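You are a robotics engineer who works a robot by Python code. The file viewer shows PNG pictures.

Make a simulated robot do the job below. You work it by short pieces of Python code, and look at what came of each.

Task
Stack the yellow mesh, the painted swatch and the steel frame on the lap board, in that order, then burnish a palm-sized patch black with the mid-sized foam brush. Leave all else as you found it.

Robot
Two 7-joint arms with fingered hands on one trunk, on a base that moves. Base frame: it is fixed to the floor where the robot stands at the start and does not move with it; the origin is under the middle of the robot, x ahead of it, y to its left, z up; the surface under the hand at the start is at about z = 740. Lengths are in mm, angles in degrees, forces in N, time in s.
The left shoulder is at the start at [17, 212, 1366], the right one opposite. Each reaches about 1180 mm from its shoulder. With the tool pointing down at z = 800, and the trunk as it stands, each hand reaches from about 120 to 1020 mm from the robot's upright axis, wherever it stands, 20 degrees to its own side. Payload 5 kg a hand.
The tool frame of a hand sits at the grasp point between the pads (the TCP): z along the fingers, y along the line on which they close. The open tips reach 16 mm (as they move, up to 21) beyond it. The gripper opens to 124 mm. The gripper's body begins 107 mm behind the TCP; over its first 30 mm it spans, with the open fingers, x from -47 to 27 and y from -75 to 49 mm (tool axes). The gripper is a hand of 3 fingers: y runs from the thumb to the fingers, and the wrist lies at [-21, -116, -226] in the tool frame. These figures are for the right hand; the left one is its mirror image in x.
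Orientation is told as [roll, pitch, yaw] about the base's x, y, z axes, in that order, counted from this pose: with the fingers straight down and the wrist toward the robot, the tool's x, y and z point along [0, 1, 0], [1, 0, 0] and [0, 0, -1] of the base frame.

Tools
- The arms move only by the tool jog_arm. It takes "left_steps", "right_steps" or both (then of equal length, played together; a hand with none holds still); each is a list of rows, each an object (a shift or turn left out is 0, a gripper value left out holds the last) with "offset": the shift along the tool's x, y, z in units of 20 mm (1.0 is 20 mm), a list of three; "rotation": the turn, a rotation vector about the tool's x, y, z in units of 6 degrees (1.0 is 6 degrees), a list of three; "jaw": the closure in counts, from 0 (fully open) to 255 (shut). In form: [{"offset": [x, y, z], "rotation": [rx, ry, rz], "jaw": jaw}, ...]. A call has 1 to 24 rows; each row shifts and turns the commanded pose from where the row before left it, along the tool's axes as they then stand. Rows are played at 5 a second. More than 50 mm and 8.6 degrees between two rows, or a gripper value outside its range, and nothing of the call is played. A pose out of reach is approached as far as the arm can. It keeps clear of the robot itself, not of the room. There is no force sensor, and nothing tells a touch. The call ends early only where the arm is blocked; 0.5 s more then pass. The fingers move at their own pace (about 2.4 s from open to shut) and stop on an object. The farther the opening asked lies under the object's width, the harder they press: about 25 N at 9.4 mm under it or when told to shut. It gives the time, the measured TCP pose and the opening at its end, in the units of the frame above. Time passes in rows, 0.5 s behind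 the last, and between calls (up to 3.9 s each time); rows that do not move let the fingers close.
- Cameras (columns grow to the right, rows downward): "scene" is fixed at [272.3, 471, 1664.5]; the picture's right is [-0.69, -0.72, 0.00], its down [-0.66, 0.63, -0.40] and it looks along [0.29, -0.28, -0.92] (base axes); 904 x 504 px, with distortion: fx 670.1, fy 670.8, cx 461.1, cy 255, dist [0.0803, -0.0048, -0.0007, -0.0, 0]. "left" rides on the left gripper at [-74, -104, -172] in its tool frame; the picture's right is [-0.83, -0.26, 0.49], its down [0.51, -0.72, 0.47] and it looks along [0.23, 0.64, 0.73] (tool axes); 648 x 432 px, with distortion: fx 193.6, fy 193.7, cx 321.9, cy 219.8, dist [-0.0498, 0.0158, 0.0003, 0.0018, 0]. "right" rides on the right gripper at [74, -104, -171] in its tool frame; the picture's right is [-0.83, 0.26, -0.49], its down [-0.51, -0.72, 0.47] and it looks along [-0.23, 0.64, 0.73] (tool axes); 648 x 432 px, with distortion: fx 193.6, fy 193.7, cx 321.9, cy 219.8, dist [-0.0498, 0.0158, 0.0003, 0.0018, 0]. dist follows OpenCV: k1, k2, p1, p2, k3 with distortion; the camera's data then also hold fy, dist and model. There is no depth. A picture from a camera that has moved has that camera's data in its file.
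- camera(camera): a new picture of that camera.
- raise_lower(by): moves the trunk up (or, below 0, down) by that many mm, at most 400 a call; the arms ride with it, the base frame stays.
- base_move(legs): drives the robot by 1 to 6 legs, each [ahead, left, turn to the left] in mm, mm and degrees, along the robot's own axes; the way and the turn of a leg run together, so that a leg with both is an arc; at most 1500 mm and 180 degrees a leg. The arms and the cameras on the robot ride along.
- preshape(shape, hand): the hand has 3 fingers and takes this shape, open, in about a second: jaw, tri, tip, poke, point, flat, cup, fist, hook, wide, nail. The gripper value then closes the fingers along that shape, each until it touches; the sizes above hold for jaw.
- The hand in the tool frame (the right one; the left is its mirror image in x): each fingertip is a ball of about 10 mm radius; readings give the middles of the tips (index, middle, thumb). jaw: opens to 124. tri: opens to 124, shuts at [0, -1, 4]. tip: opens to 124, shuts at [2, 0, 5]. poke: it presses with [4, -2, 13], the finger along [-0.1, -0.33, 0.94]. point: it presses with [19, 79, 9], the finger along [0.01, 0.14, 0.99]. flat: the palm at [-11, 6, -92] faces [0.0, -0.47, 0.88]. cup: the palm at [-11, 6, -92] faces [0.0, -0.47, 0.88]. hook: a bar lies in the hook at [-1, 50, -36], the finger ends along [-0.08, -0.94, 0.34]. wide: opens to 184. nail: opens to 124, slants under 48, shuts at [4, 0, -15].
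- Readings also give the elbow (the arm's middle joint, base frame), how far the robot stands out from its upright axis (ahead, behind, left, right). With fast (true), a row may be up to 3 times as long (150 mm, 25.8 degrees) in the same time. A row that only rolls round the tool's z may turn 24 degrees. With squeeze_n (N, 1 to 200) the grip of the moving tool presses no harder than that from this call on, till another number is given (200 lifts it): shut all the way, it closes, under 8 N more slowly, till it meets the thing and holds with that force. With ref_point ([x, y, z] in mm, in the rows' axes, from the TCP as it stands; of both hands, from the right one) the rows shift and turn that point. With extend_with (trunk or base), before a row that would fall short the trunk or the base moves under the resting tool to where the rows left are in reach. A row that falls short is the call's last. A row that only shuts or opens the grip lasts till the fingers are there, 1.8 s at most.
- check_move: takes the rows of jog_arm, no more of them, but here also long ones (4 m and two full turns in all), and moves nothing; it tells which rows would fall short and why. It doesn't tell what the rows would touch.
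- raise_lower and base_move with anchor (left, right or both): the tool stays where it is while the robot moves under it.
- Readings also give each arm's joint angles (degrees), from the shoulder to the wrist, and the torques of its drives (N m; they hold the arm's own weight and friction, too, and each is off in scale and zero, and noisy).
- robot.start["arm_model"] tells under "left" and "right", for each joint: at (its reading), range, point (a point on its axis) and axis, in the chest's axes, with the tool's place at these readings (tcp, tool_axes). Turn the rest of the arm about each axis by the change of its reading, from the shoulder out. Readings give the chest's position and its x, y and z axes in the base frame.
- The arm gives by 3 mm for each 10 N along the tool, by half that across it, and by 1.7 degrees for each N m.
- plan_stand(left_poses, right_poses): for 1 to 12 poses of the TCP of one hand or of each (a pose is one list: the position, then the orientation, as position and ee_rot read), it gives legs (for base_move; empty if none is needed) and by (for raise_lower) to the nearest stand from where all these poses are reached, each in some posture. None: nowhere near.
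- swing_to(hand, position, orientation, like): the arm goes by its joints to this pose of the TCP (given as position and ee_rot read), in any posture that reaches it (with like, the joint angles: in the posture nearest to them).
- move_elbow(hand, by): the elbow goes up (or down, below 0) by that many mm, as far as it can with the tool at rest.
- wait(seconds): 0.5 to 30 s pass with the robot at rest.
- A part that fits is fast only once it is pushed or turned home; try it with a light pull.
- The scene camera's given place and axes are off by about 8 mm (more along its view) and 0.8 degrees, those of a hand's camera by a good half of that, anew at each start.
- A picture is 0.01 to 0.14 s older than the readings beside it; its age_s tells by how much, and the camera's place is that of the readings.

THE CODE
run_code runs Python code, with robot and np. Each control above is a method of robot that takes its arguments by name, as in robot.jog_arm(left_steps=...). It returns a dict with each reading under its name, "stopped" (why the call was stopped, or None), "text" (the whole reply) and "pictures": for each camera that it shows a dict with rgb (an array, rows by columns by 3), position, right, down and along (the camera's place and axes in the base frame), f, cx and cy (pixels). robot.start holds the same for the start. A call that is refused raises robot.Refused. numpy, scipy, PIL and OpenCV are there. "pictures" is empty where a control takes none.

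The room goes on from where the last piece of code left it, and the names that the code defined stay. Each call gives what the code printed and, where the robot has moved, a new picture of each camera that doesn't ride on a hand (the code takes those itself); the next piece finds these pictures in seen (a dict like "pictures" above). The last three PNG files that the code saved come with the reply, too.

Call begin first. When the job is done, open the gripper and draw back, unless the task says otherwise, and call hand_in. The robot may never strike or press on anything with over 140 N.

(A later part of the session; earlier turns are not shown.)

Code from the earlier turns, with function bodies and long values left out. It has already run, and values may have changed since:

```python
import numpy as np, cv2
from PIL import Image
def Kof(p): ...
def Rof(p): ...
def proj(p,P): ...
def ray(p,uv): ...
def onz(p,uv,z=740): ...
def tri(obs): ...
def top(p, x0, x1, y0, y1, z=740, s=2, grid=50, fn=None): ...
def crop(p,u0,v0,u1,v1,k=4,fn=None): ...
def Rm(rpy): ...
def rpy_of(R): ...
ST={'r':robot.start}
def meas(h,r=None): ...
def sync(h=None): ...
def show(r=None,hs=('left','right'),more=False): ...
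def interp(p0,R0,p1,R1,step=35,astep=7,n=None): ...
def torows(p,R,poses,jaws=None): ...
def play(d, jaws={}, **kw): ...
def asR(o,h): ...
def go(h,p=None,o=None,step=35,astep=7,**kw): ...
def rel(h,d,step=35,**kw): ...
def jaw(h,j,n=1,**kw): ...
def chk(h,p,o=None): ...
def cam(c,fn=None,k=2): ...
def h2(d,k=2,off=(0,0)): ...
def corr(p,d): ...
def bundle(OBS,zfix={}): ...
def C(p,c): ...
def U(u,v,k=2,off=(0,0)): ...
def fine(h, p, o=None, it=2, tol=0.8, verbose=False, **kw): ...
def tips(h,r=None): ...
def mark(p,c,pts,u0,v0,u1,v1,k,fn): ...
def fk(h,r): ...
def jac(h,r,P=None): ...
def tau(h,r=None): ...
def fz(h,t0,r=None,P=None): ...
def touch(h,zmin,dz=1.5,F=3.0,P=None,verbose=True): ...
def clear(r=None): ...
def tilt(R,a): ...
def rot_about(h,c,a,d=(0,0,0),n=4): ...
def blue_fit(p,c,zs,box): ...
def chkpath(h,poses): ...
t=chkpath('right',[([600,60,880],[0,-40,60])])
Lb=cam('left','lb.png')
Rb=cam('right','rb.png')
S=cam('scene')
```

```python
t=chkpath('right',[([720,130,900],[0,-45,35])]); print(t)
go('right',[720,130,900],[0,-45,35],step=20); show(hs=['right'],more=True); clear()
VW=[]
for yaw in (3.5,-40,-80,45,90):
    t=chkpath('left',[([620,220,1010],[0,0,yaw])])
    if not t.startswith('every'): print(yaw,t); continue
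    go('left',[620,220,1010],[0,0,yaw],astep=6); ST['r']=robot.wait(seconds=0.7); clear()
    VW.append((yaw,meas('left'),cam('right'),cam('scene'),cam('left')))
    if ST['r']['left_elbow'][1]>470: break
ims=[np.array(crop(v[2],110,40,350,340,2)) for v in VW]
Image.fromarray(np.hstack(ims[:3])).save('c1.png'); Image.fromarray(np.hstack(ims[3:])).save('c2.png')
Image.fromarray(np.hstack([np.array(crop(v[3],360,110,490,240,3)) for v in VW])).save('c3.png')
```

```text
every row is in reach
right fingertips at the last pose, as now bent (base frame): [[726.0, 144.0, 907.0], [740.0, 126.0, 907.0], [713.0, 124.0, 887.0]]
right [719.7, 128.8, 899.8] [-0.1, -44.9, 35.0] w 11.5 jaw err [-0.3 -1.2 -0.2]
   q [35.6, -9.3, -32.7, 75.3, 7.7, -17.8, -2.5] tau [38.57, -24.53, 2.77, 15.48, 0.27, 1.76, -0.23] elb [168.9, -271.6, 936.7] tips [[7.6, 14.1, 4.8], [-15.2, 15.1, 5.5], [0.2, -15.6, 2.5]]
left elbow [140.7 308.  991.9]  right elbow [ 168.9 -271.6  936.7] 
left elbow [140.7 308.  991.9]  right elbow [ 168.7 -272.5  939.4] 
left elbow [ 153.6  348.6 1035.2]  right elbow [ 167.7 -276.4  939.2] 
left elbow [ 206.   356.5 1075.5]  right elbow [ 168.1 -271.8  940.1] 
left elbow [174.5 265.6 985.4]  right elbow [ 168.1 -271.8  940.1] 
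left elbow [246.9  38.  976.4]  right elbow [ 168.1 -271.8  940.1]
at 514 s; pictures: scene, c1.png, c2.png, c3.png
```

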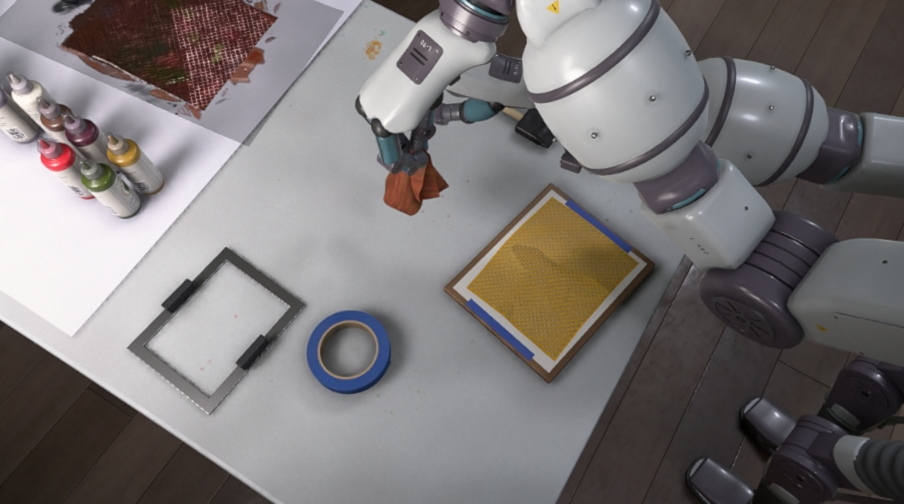

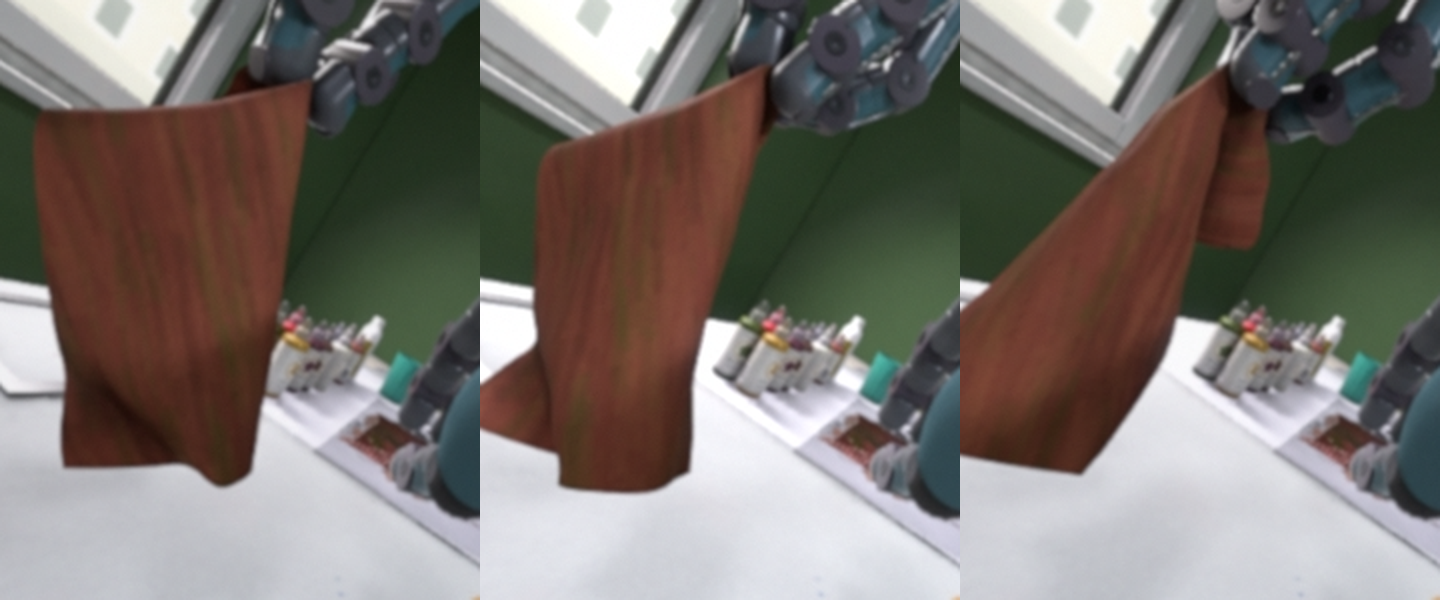

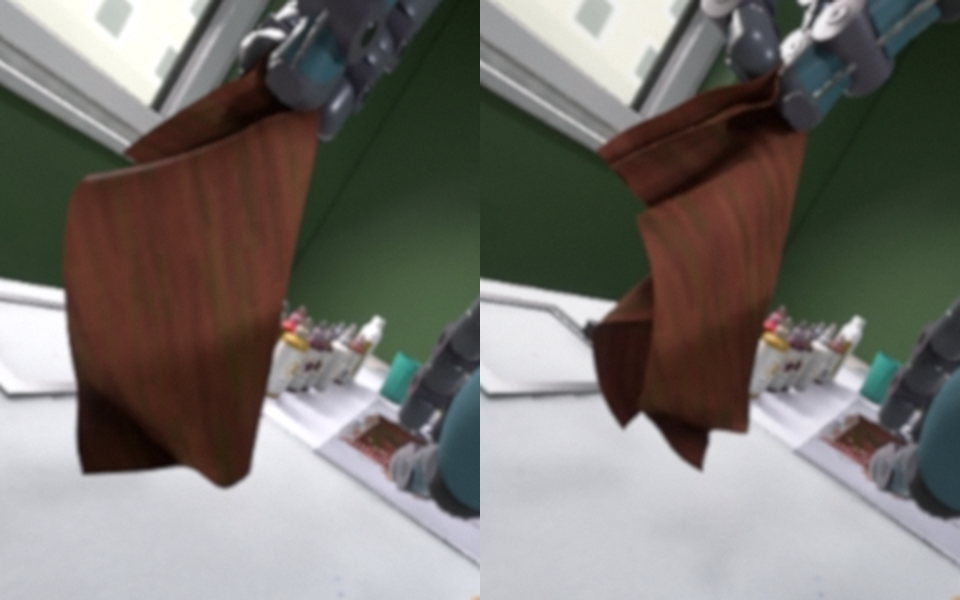

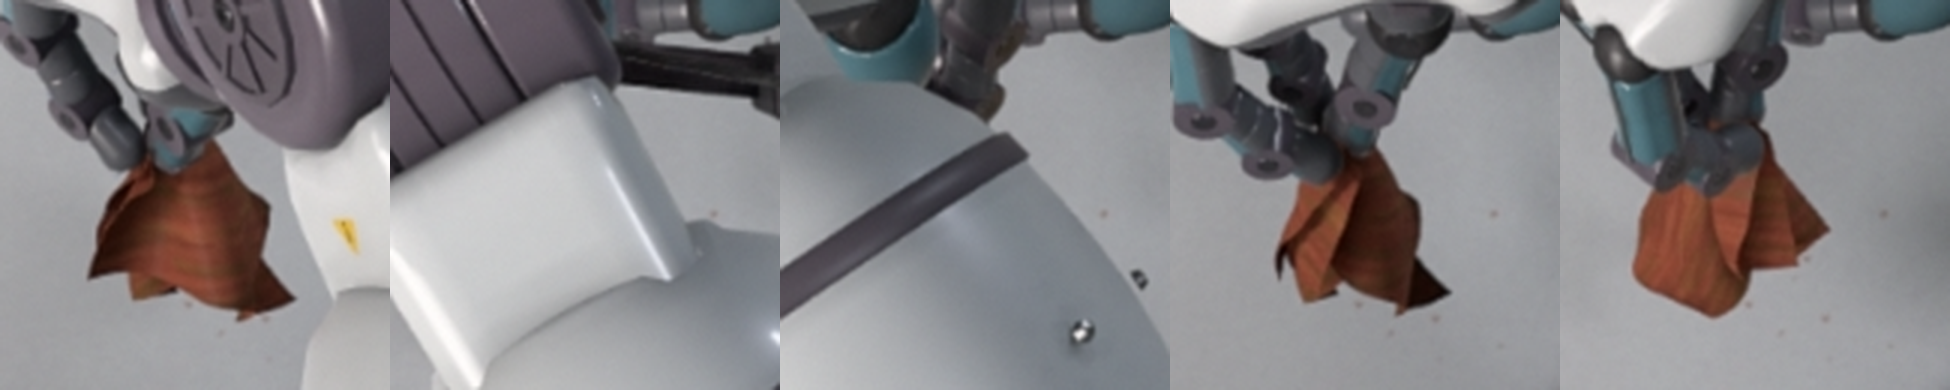

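```python
go('left',[620,220,1010],[0,0,3.5],astep=6); clear()
def intool(p,c,pose):
    q=C(p,c); P,R=pose; q=dict(q)
    q['position']=R.T@(q['position']-P)
    for k in ('right','down','along'): q[k]=R.T@q[k]
    return q
RV=[intool(v[2],'right',v[1]) for v in VW]; SV=[intool(v[3],'scene',v[1]) for v in VW]; LV=intool(VW[0][4],'left',VW[0][1])
def Ur(u,v): return U(u,v,2,(110,40))
def Us(u,v): return U(u,v,3,(360,110))
P0,R0_=meas('left')
def rep(n,ob):
    X,e=tri(ob); print(n,'tool',X,'world',P0+R0_@X,e); return X
cNR=rep('NR',[(RV[0],Ur(64,466)),(SV[0],Us(293,298)),(LV,U(791,612)),(RV[3],Ur(83,473)),(SV[3],Us(280,293)),(RV[4],Ur(223,470)),(SV[4],Us(270,230))])
rep('bottom kink',[(RV[0],Ur(185,465)),(LV,U(780,571)),(SV[0],Us(262,257))])
rep('near edge pt',[(RV[4],Ur(160,412)),(RV[3],Ur(78,385)),(RV[0],Ur(66,370))])
rep('FR?',[(RV[4],Ur(146,428)),(SV[0],Us(133,298)),(SV[3],Us(108,278))])
rep('NL?',[(RV[4],Ur(158,205)),(SV[0],Us(90,277)),(LV,U(624,590))])
crop(VW[0][4],300,240,420,350,8,'c1.png'); crop(VW[4][2],140,170,260,290,8,'c2.png'); crop(VW[0][2],120,170,260,300,7,'c3.png');
```

```text
left elbow [163.  223.  958.9]  right elbow [ 168.1 -271.8  940.1] 
NR tool [-22.5  -42.28 155.28] world [578.7  196.27 858.21] [array([-28.1,  -8.9]), array([-3.9, 12.6]), array([-5.9,  7.5]), array([20.8,  5.5]), array([-2. , -6.6]), array([-4.4, -1.8]), array([-18.2,  -2.8])]
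bottom kink tool [-45.27  -6.68 150.03] world [615.49 175.44 863.32] [array([-9.1, -0.2]), array([ 1.2, -1.1]), array([-1.5, -2.8])]
near edge pt tool [  3.4  -24.89 139.05] world [594.7  223.02 874.5 ] [array([-3.4, -1.1]), array([5.2, 4.1]), array([-3.1, -3.5])]
FR? tool [-20.48  27.47 178.3 ] world [648.19 202.14 835.08] [array([-17.1,  -5.8]), array([11.6, -9.6]), array([4.9, 6.6])]
NL? tool [39.52 -4.18 64.7 ] world [613.57 259.96 948.94] [array([-17.2, -20.4]), array([4.3, 0.2]), array([6.7, 0.4])]
at 519 s; pictures: scene, c1.png, c2.png, c3.png
```

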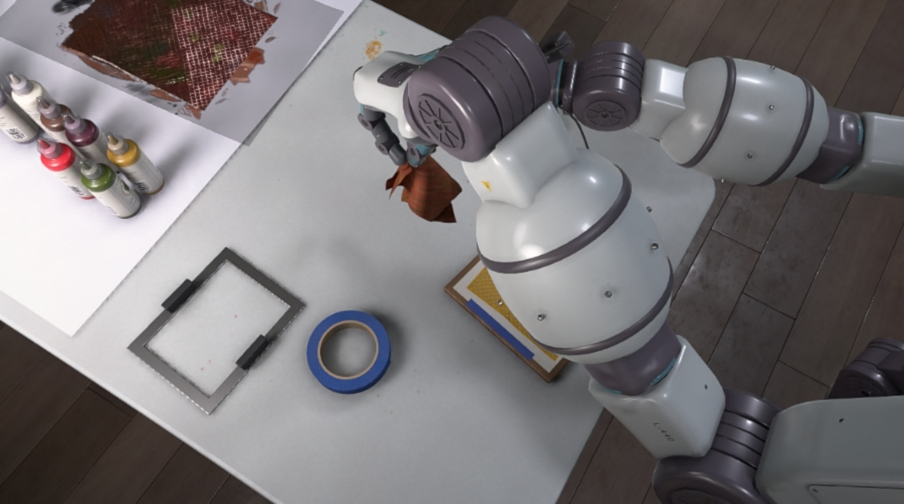

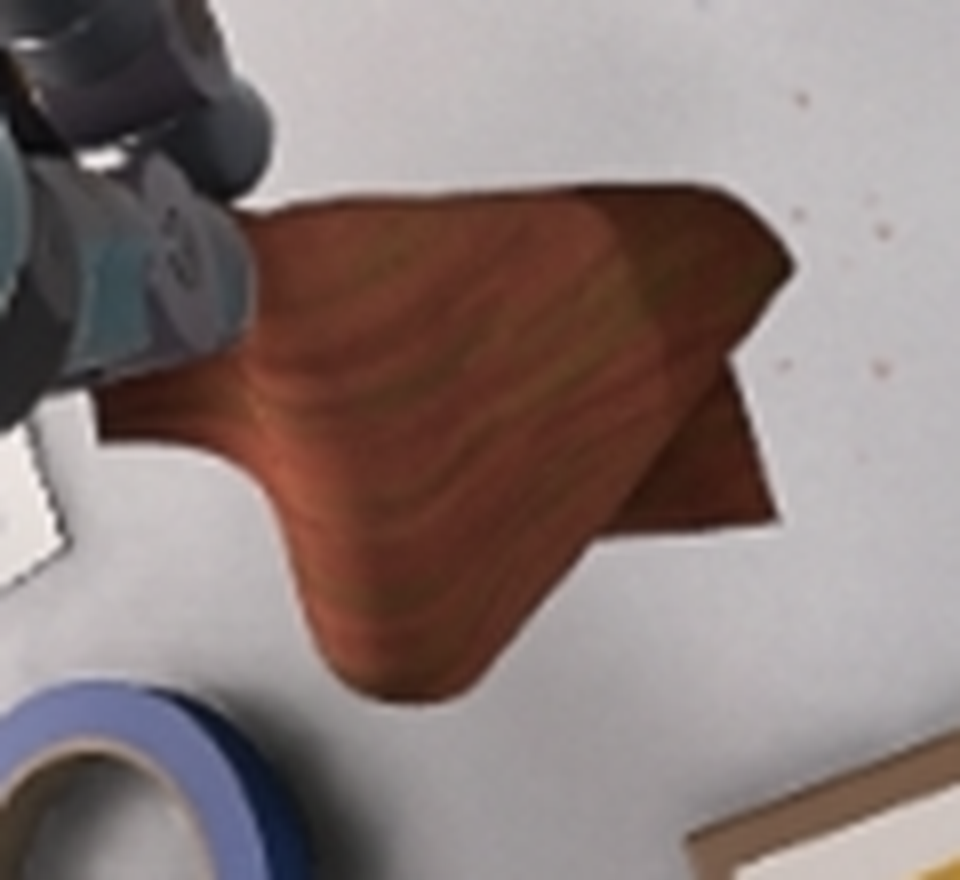

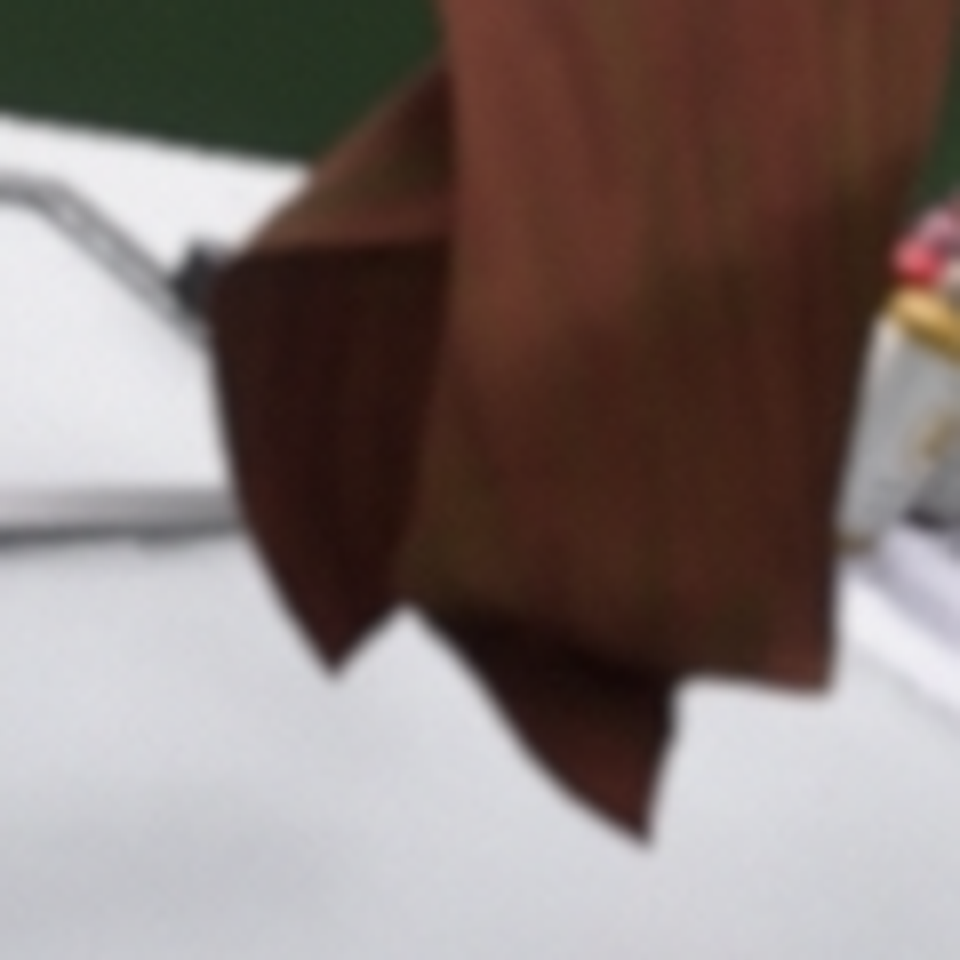

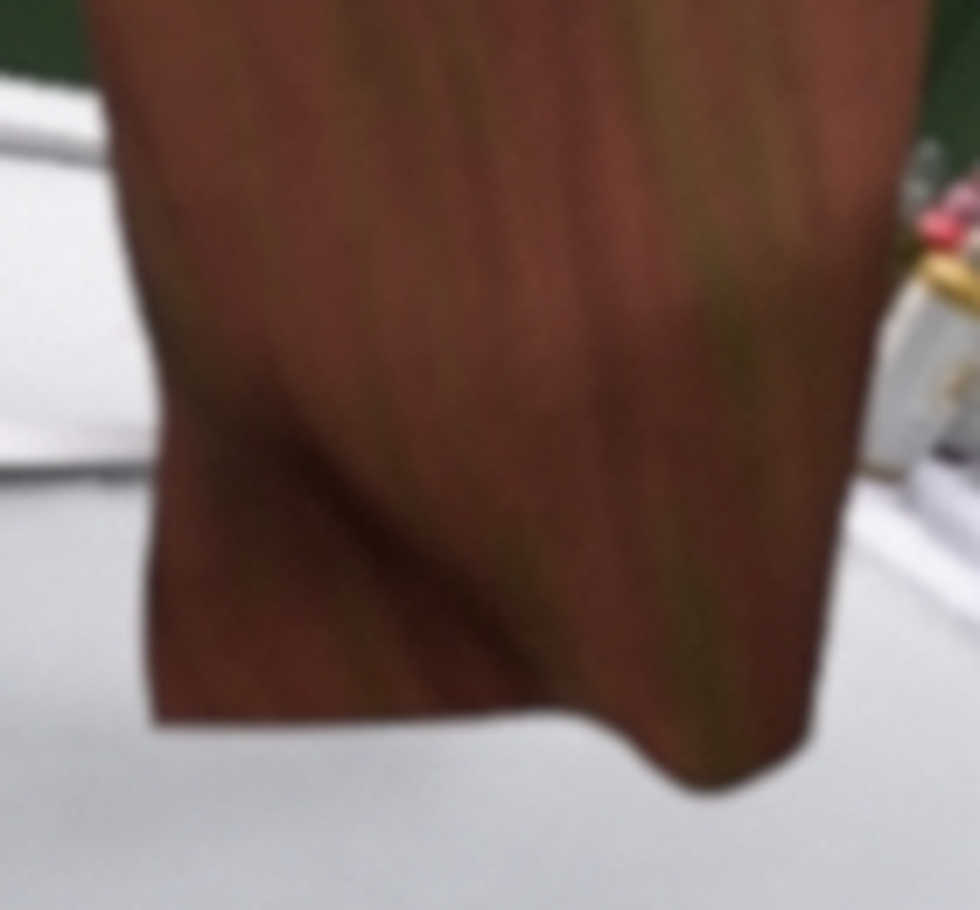

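```python
ST['r']=robot.wait(seconds=4)
Sa,La,Ra=cam('scene'),cam('left'),cam('right')
crop(Sa,370,130,480,240,8,'c1.png'); crop(La,300,240,420,350,8,'c2.png'); crop(Ra,90,60,300,320,4,'c3.png');
```

```text
at 528 s; pictures: scene, c1.png, c2.png, c3.png
```

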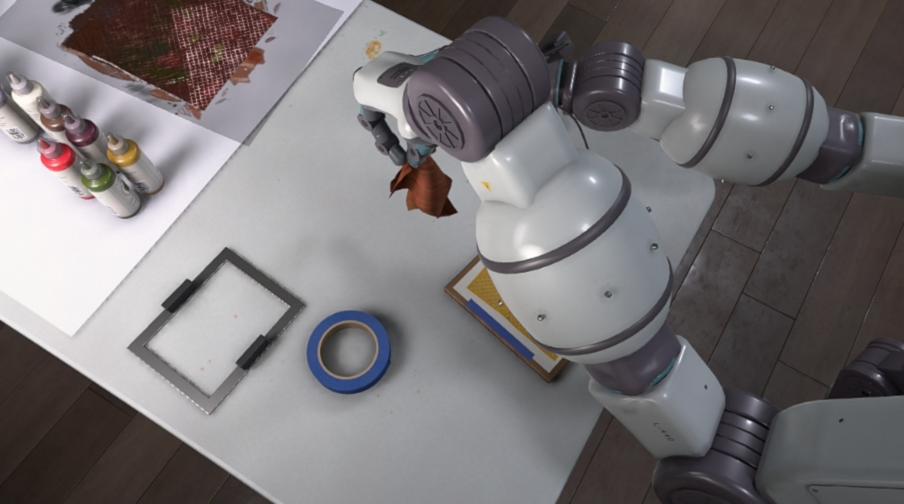

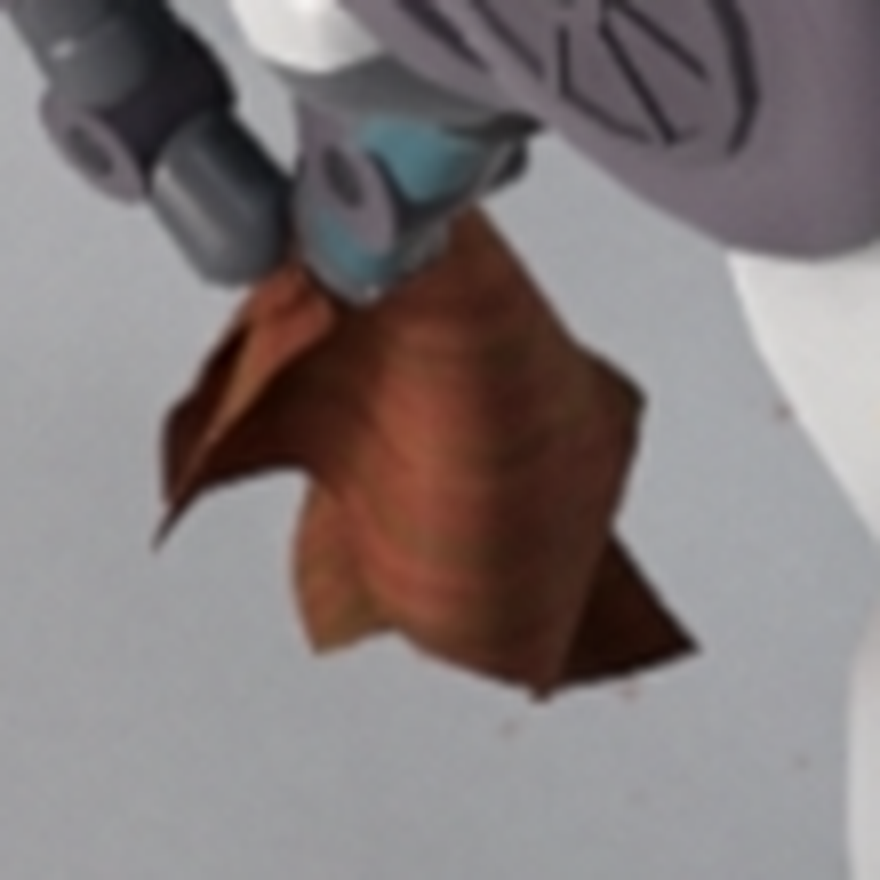

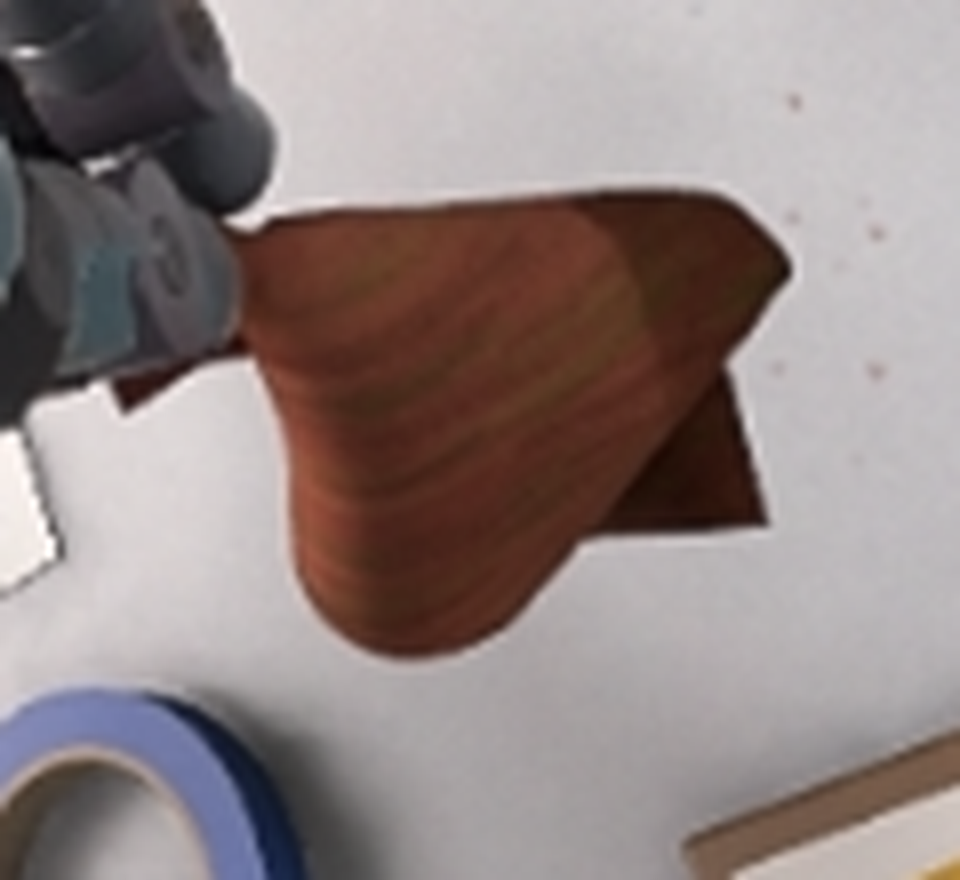

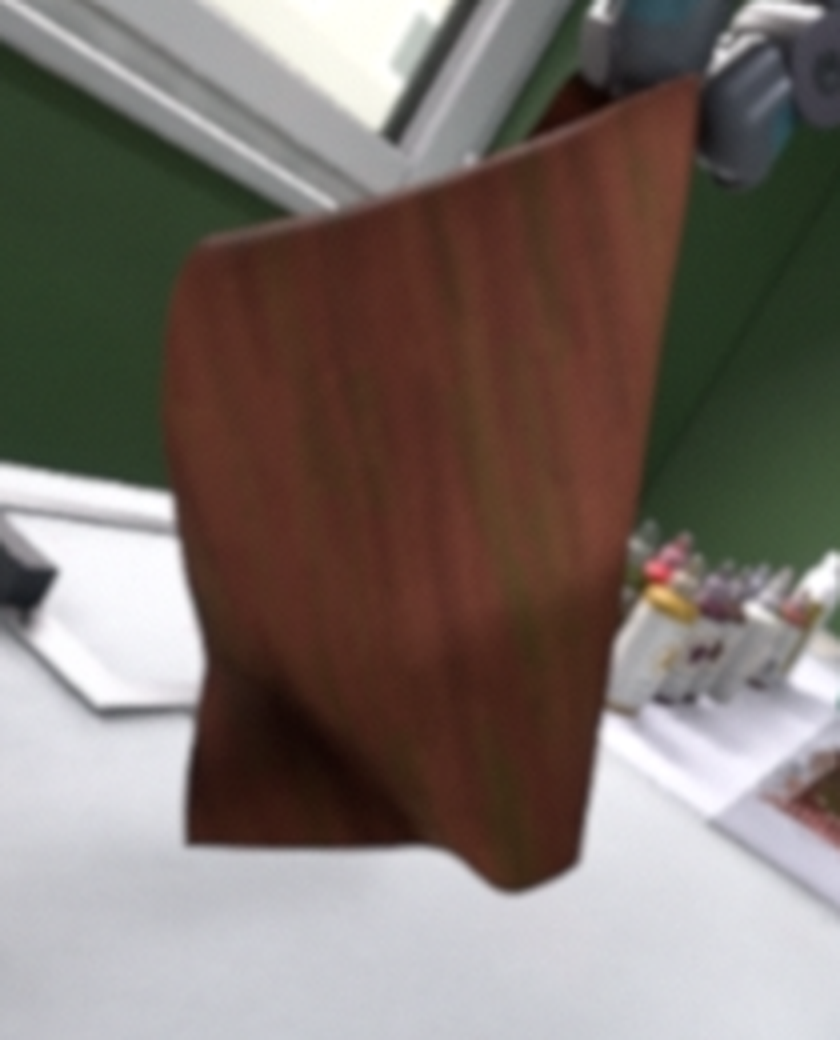

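```python
sa,la,ra=C(Sa,'scene'),C(La,'left'),C(Ra,'right')
us=lambda u,v:U(u,v,8,(370,130)); ul=lambda u,v:U(u,v,8,(300,240)); ur=lambda u,v:U(u,v,4,(90,60))
print('NR',*tri([(sa,us(703,652)),(la,ul(770,524)),(ra,ur(186,845))]))
def edgefit(obs):
    # obs: list of (cam,uv0,uv1): direction of a 3D line seen in several cameras
    N=[np.cross(ray(p,a)[0],ray(p,b)[0]) for p,a,b in obs]; N=np.array([n/np.linalg.norm(n) for n in N])
    u,s,vt=np.linalg.svd(N); return vt[-1],s
print('bottom dir',edgefit([(sa,us(703,652),us(612,530)),(la,ul(770,524),ul(727,362)),(ra,ur(186,845),ur(430,845))]))
print('near dir',edgefit([(sa,us(703,652),us(555,690)),(la,ul(770,524),ul(585,540)),(ra,ur(186,845),ur(207,670))]))
print('near kink',*tri([(sa,us(540,700)),(ra,ur(208,665))]))
print('bottom fold',*tri([(sa,us(645,402)),(la,ul(795,268)),(ra,ur(515,893))]))
print('FR',*tri([(sa,us(318,655)),(ra,ur(400,800))]))
print('NL',*tri([(sa,us(154,550)),(la,ul(125,415))]))
print(ra['position'],meas('left')[0])
```

```text
NR [585.67 183.35 861.17] [array([-0.2, -0.6]), array([-0.2,  1.9]), array([3.7, 1.1])]
bottom dir (array([ 0.99, -0.17,  0.02]), array([1.54, 0.8 , 0.  ]))
near dir (array([-0.15, -0.83, -0.53]), array([1.71, 0.27, 0.02]))
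near kink [591.4  214.09 875.72] [array([-0. , -0.1]), array([-0.1,  0. ])]
bottom fold [626.22 158.48 864.39] [array([-0.4, -1.1]), array([-0.4,  1.8]), array([1.8, 1.1])]
FR [642.73 221.43 838.62] [array([-0.9, -3. ]), array([-5.2,  0.8])]
NL [620.85 262.63 950.54] [array([-0.6, -0.6]), array([0.3, 0.7])]
[514.37  72.98 954.46] [ 620.1  220.8 1013.3]
at 528 s; pictures: none, as the robot has not moved
```

```python
go('right',[700,-60,900],[0,-30,60],step=25); go('right',[700,-170,880],[0,-28,85],step=25); clear()
go('left',[540,130,990],step=15); go('left',[461,85,945],step=10); ST['r']=robot.wait(seconds=4); show(hs=['left']); clear()
go('left',[462,75,925],step=4)
go('left',[463,20,890],step=6)
Rb=cam('right'); crop(Rb,40,50,300,270,3,'c3.png')
go('left',[465,-40,845],step=6); show(hs=['left']); clear()
S=cam('scene'); crop(S,520,140,720,300,5,'c1.png'); Rb=cam('right'); crop(Rb,40,50,300,270,4,'c2.png');
```

```text
left elbow [160.7 223.8 956.2]  right elbow [ 304.6 -564.2 1097.9] 
left [460.8, 89.0, 950.1] [0.0, 0.1, 3.2] w 0.1 jaw err [-0.2  4.   5.1]
left elbow [  7.4 159.9 893.4]  right elbow [ 305.3 -564.2 1096.4] 
left [465.1, -39.2, 847.1] [0.1, 0.2, 3.2] w 0.1 jaw err [0.1 0.8 2.1]
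left elbow [-16.4 149.9 887.6]  right elbow [ 305.5 -563.1 1096.8]
at 554 s; pictures: scene, c3.png, c1.png, c2.png
```

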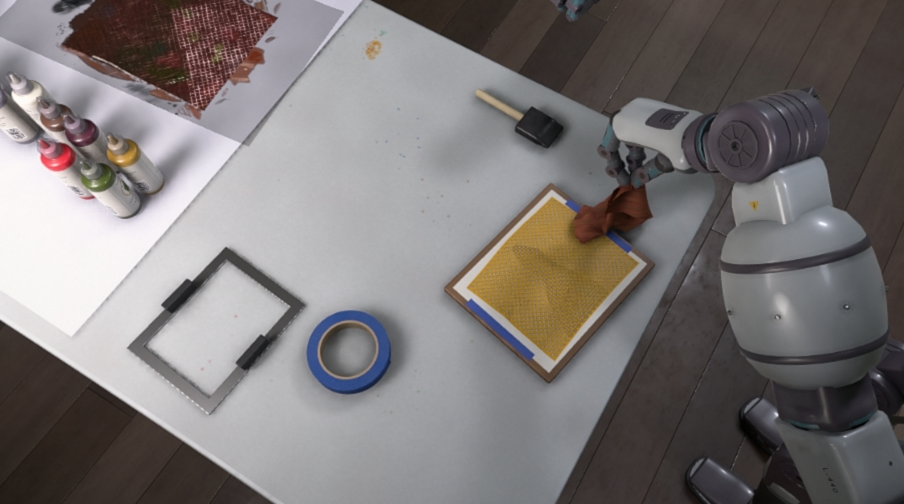

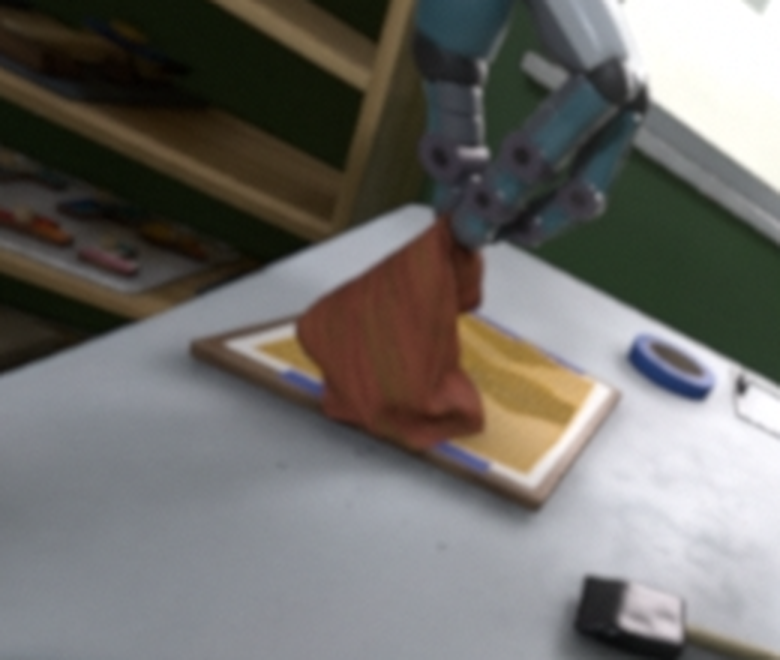

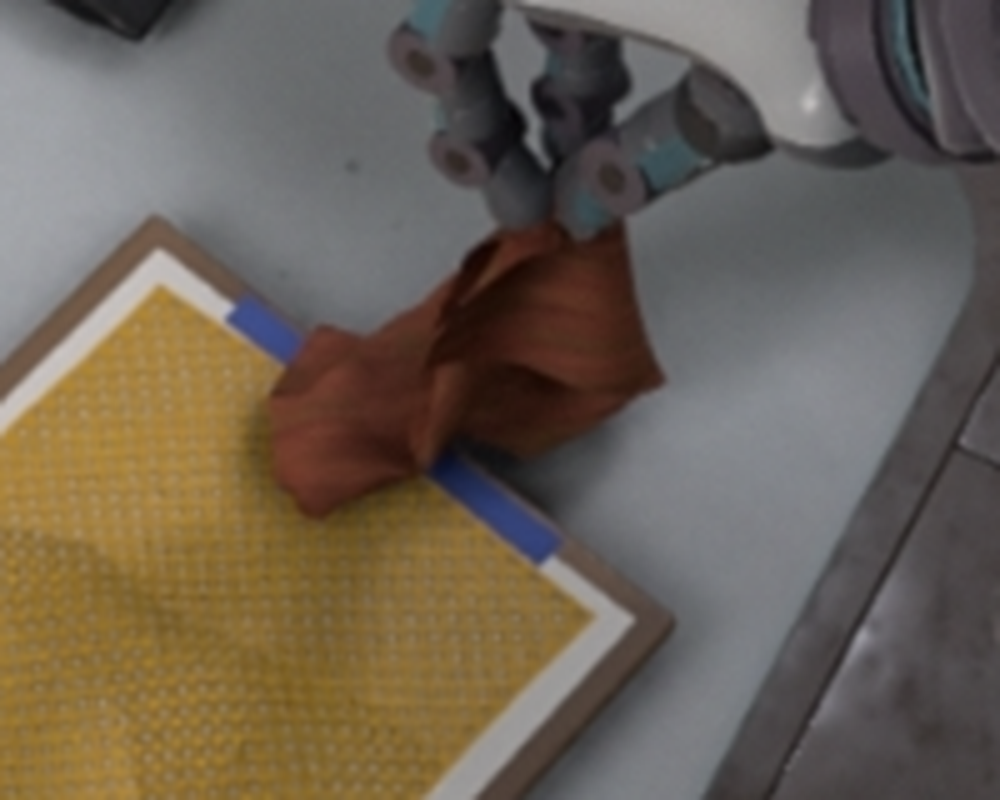

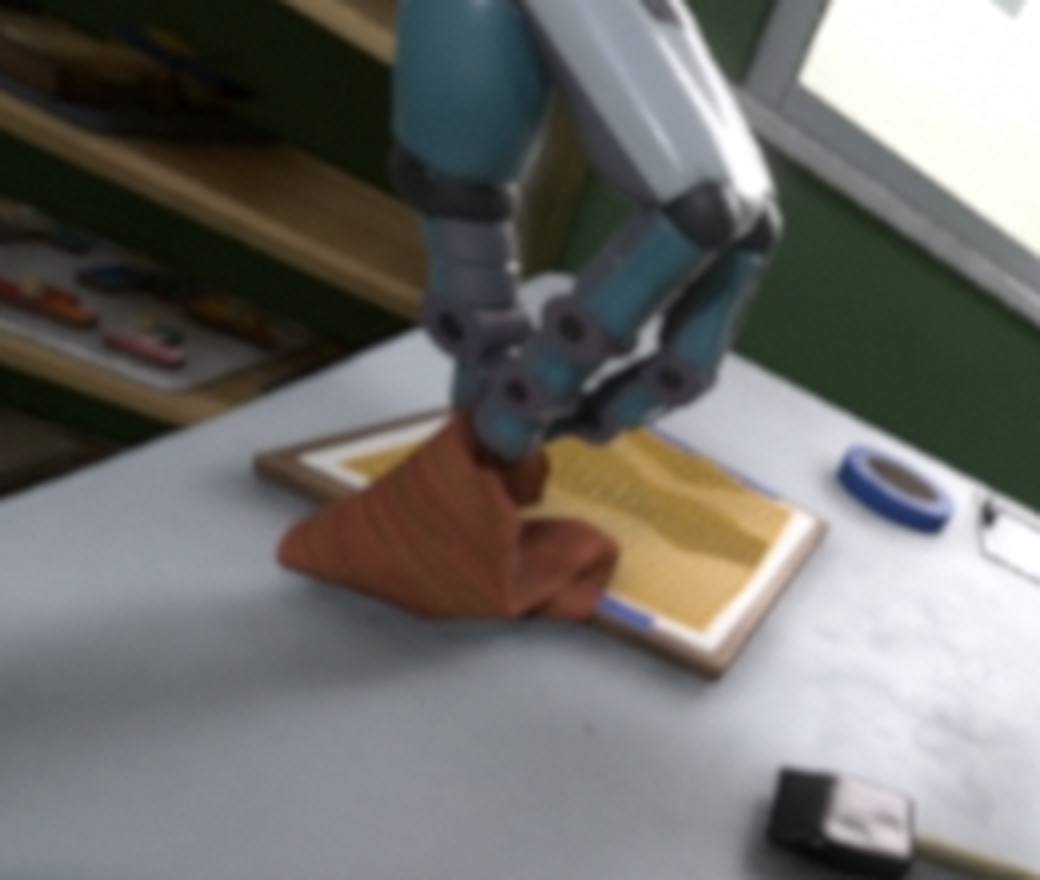

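```python
go('left',[463,10,900],step=8); go('left',[462,50,960],step=8)
go('left',[560,140,1000],step=12); go('left',[620,220,1010],step=10)
go('right',[700,-20,900],[0,-40,50],step=25)
go('right',[700,90,900],[0,-45,40],step=20); clear()
ST['r']=robot.wait(seconds=10)
Sa,La,Ra=cam('scene'),cam('left'),cam('right')
crop(Sa,370,130,480,240,8,'c1.png'); crop(La,300,240,420,350,8,'c2.png'); crop(Ra,90,60,320,320,4,'c3.png');
```

```text
left elbow [149.1 266.3 971.6]  right elbow [ 393.6 -450.2 1182.4]
at 582 s; pictures: scene, c1.png, c2.png, c3.png
```

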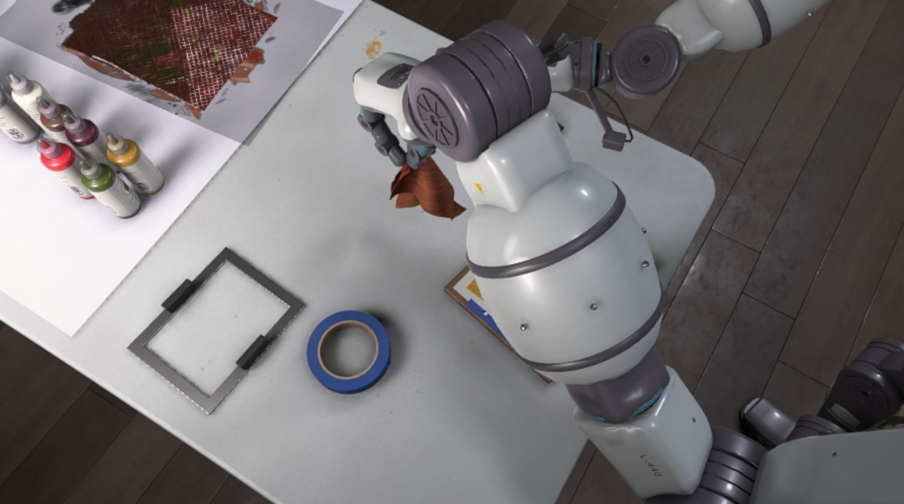

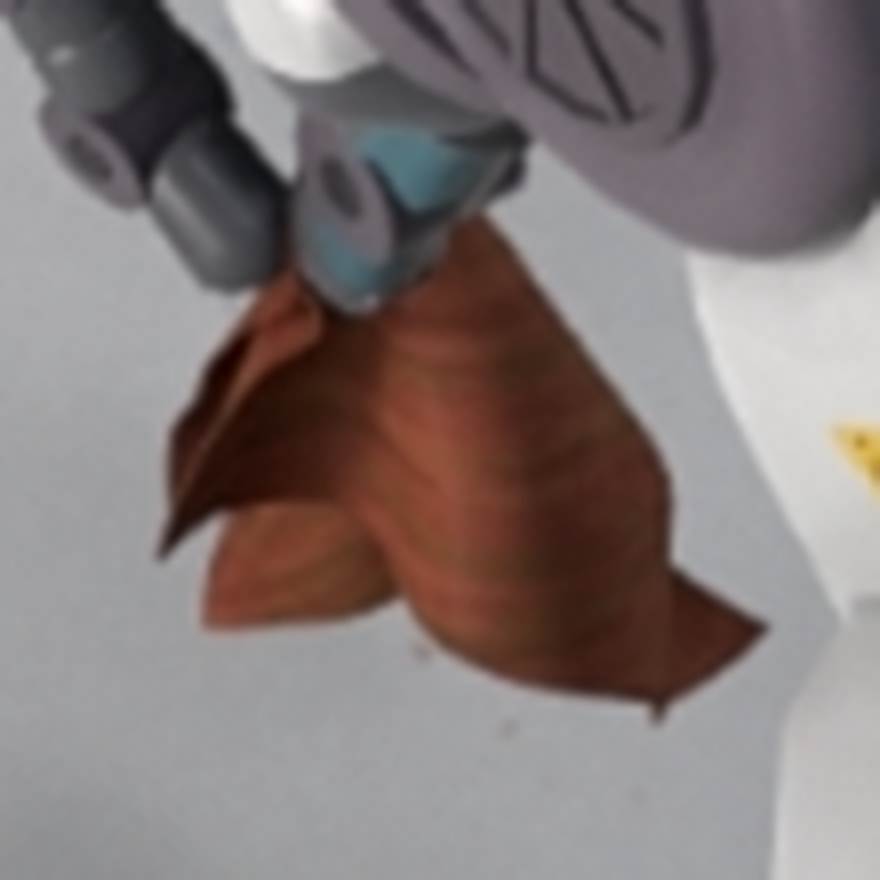

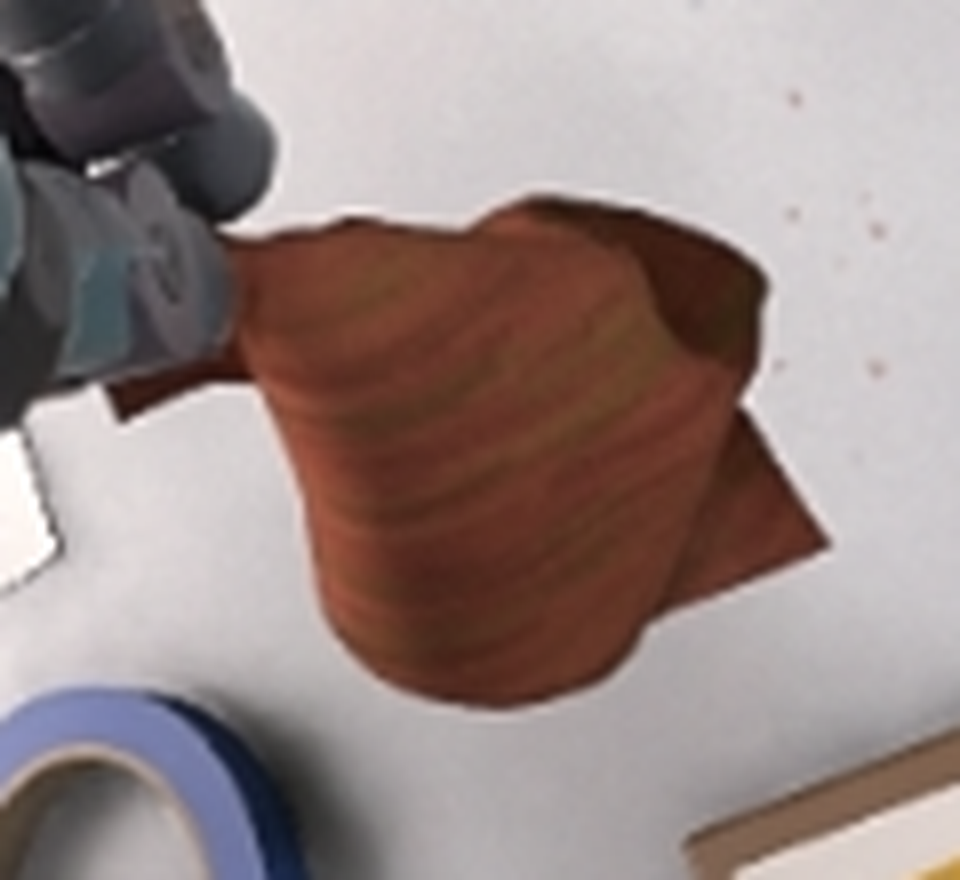

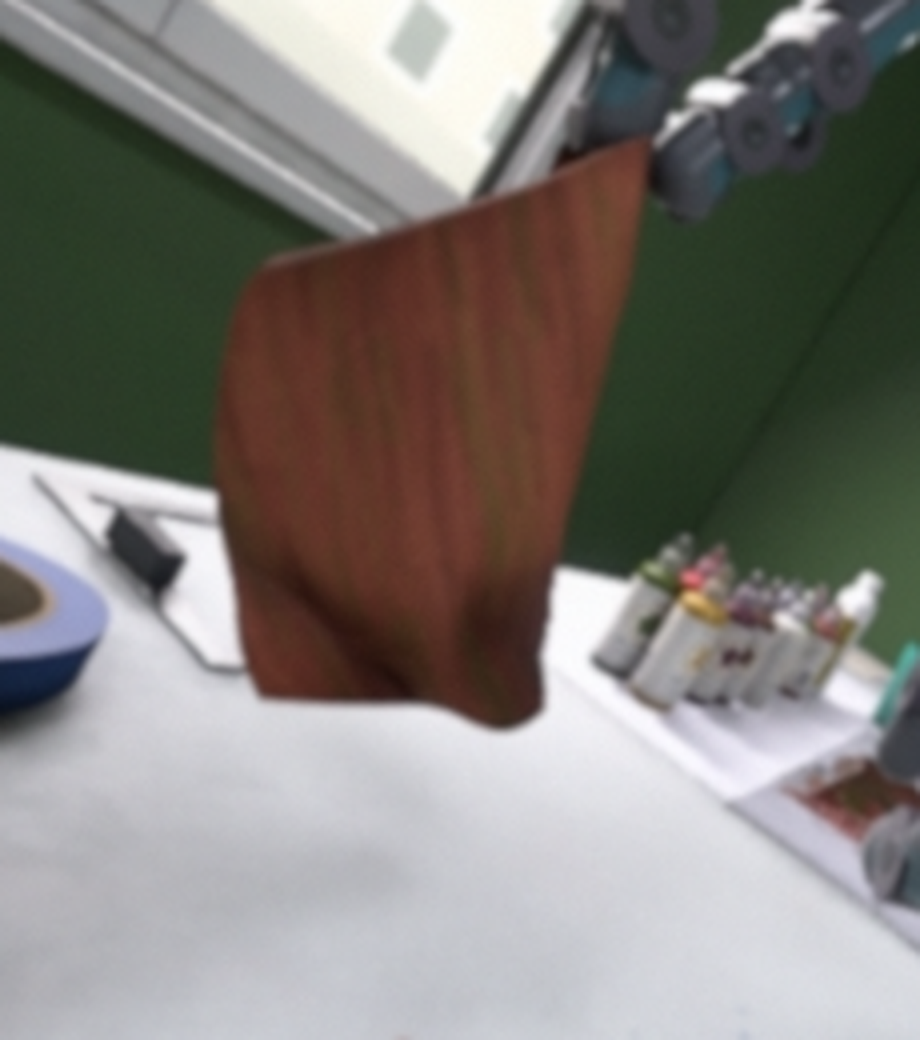

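```python
print(chkpath('left',[([640,240,1110],[0,-10,3.5])]))
print(chkpath('right',[([560,60,960],[0,-65,40]),([545,140,960],[0,-80,35])]))
r=robot.move_elbow(hand='right',by=-200); ST['r']=r; show(hs=['right'],more=True)
print(chkpath('right',[([560,60,960],[0,-65,40]),([545,140,960],[0,-80,35])]))
```

```text
every row is in reach
left fingertips at the last pose, as now bent (base frame): [[644.0, 232.0, 1107.0], [643.0, 257.0, 1107.0], [630.0, 244.0, 1106.0]]
every row is in reach
right fingertips at the last pose, as now bent (base frame): [[546.0, 151.0, 973.0], [560.0, 132.0, 974.0], [545.0, 140.0, 944.0]]
right [698.4, 90.7, 899.7] [-0.1, -44.9, 40.1] w 11.5 jaw err [-1.6  0.7 -0.3]
   q [49.3, 11.0, -60.6, 81.2, 163.3, 17.8, -125.8] tau [43.33, -11.8, 9.87, 13.0, -0.46, -1.5, -0.29] elb [254.0, -428.3, 989.2] tips [[7.6, 14.1, 4.8], [-15.2, 15.1, 5.5], [0.2, -15.6, 2.5]]
every row is in reach
right fingertips at the last pose, as now bent (base frame): [[546.0, 151.0, 973.0], [560.0, 132.0, 974.0], [545.0, 140.0, 944.0]]
at 584 s; pictures: scene
```

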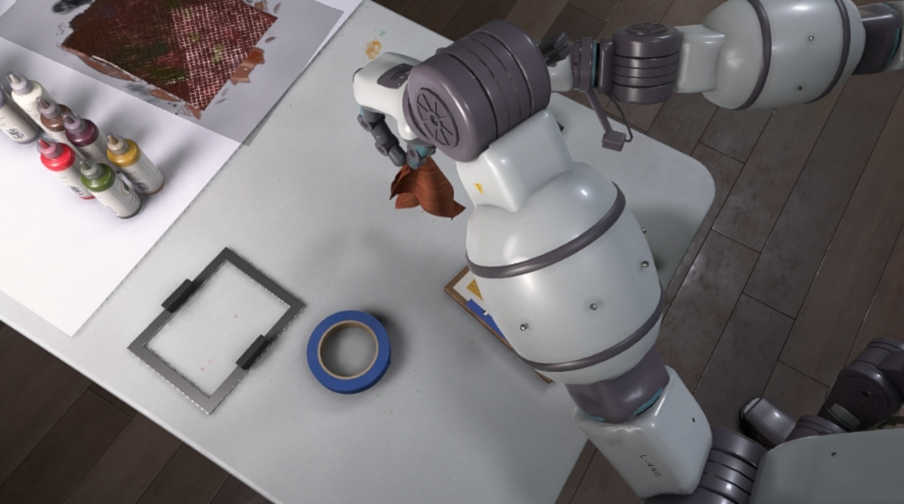

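```python
Sa=cam('scene','s.png'); La=cam('left','l.png'); Ra=cam('right','r.png')
show()
```

```text
left [619.5, 221.0, 1011.7] [-0.1, 0.2, 3.3] w 0.1 jaw err [-0.5  1.   1.7]
right [698.4, 90.7, 899.7] [-0.1, -44.9, 40.1] w 11.5 jaw err [-1.6  0.7 -0.3]
at 584 s; pictures: s.png, l.png, r.png
```

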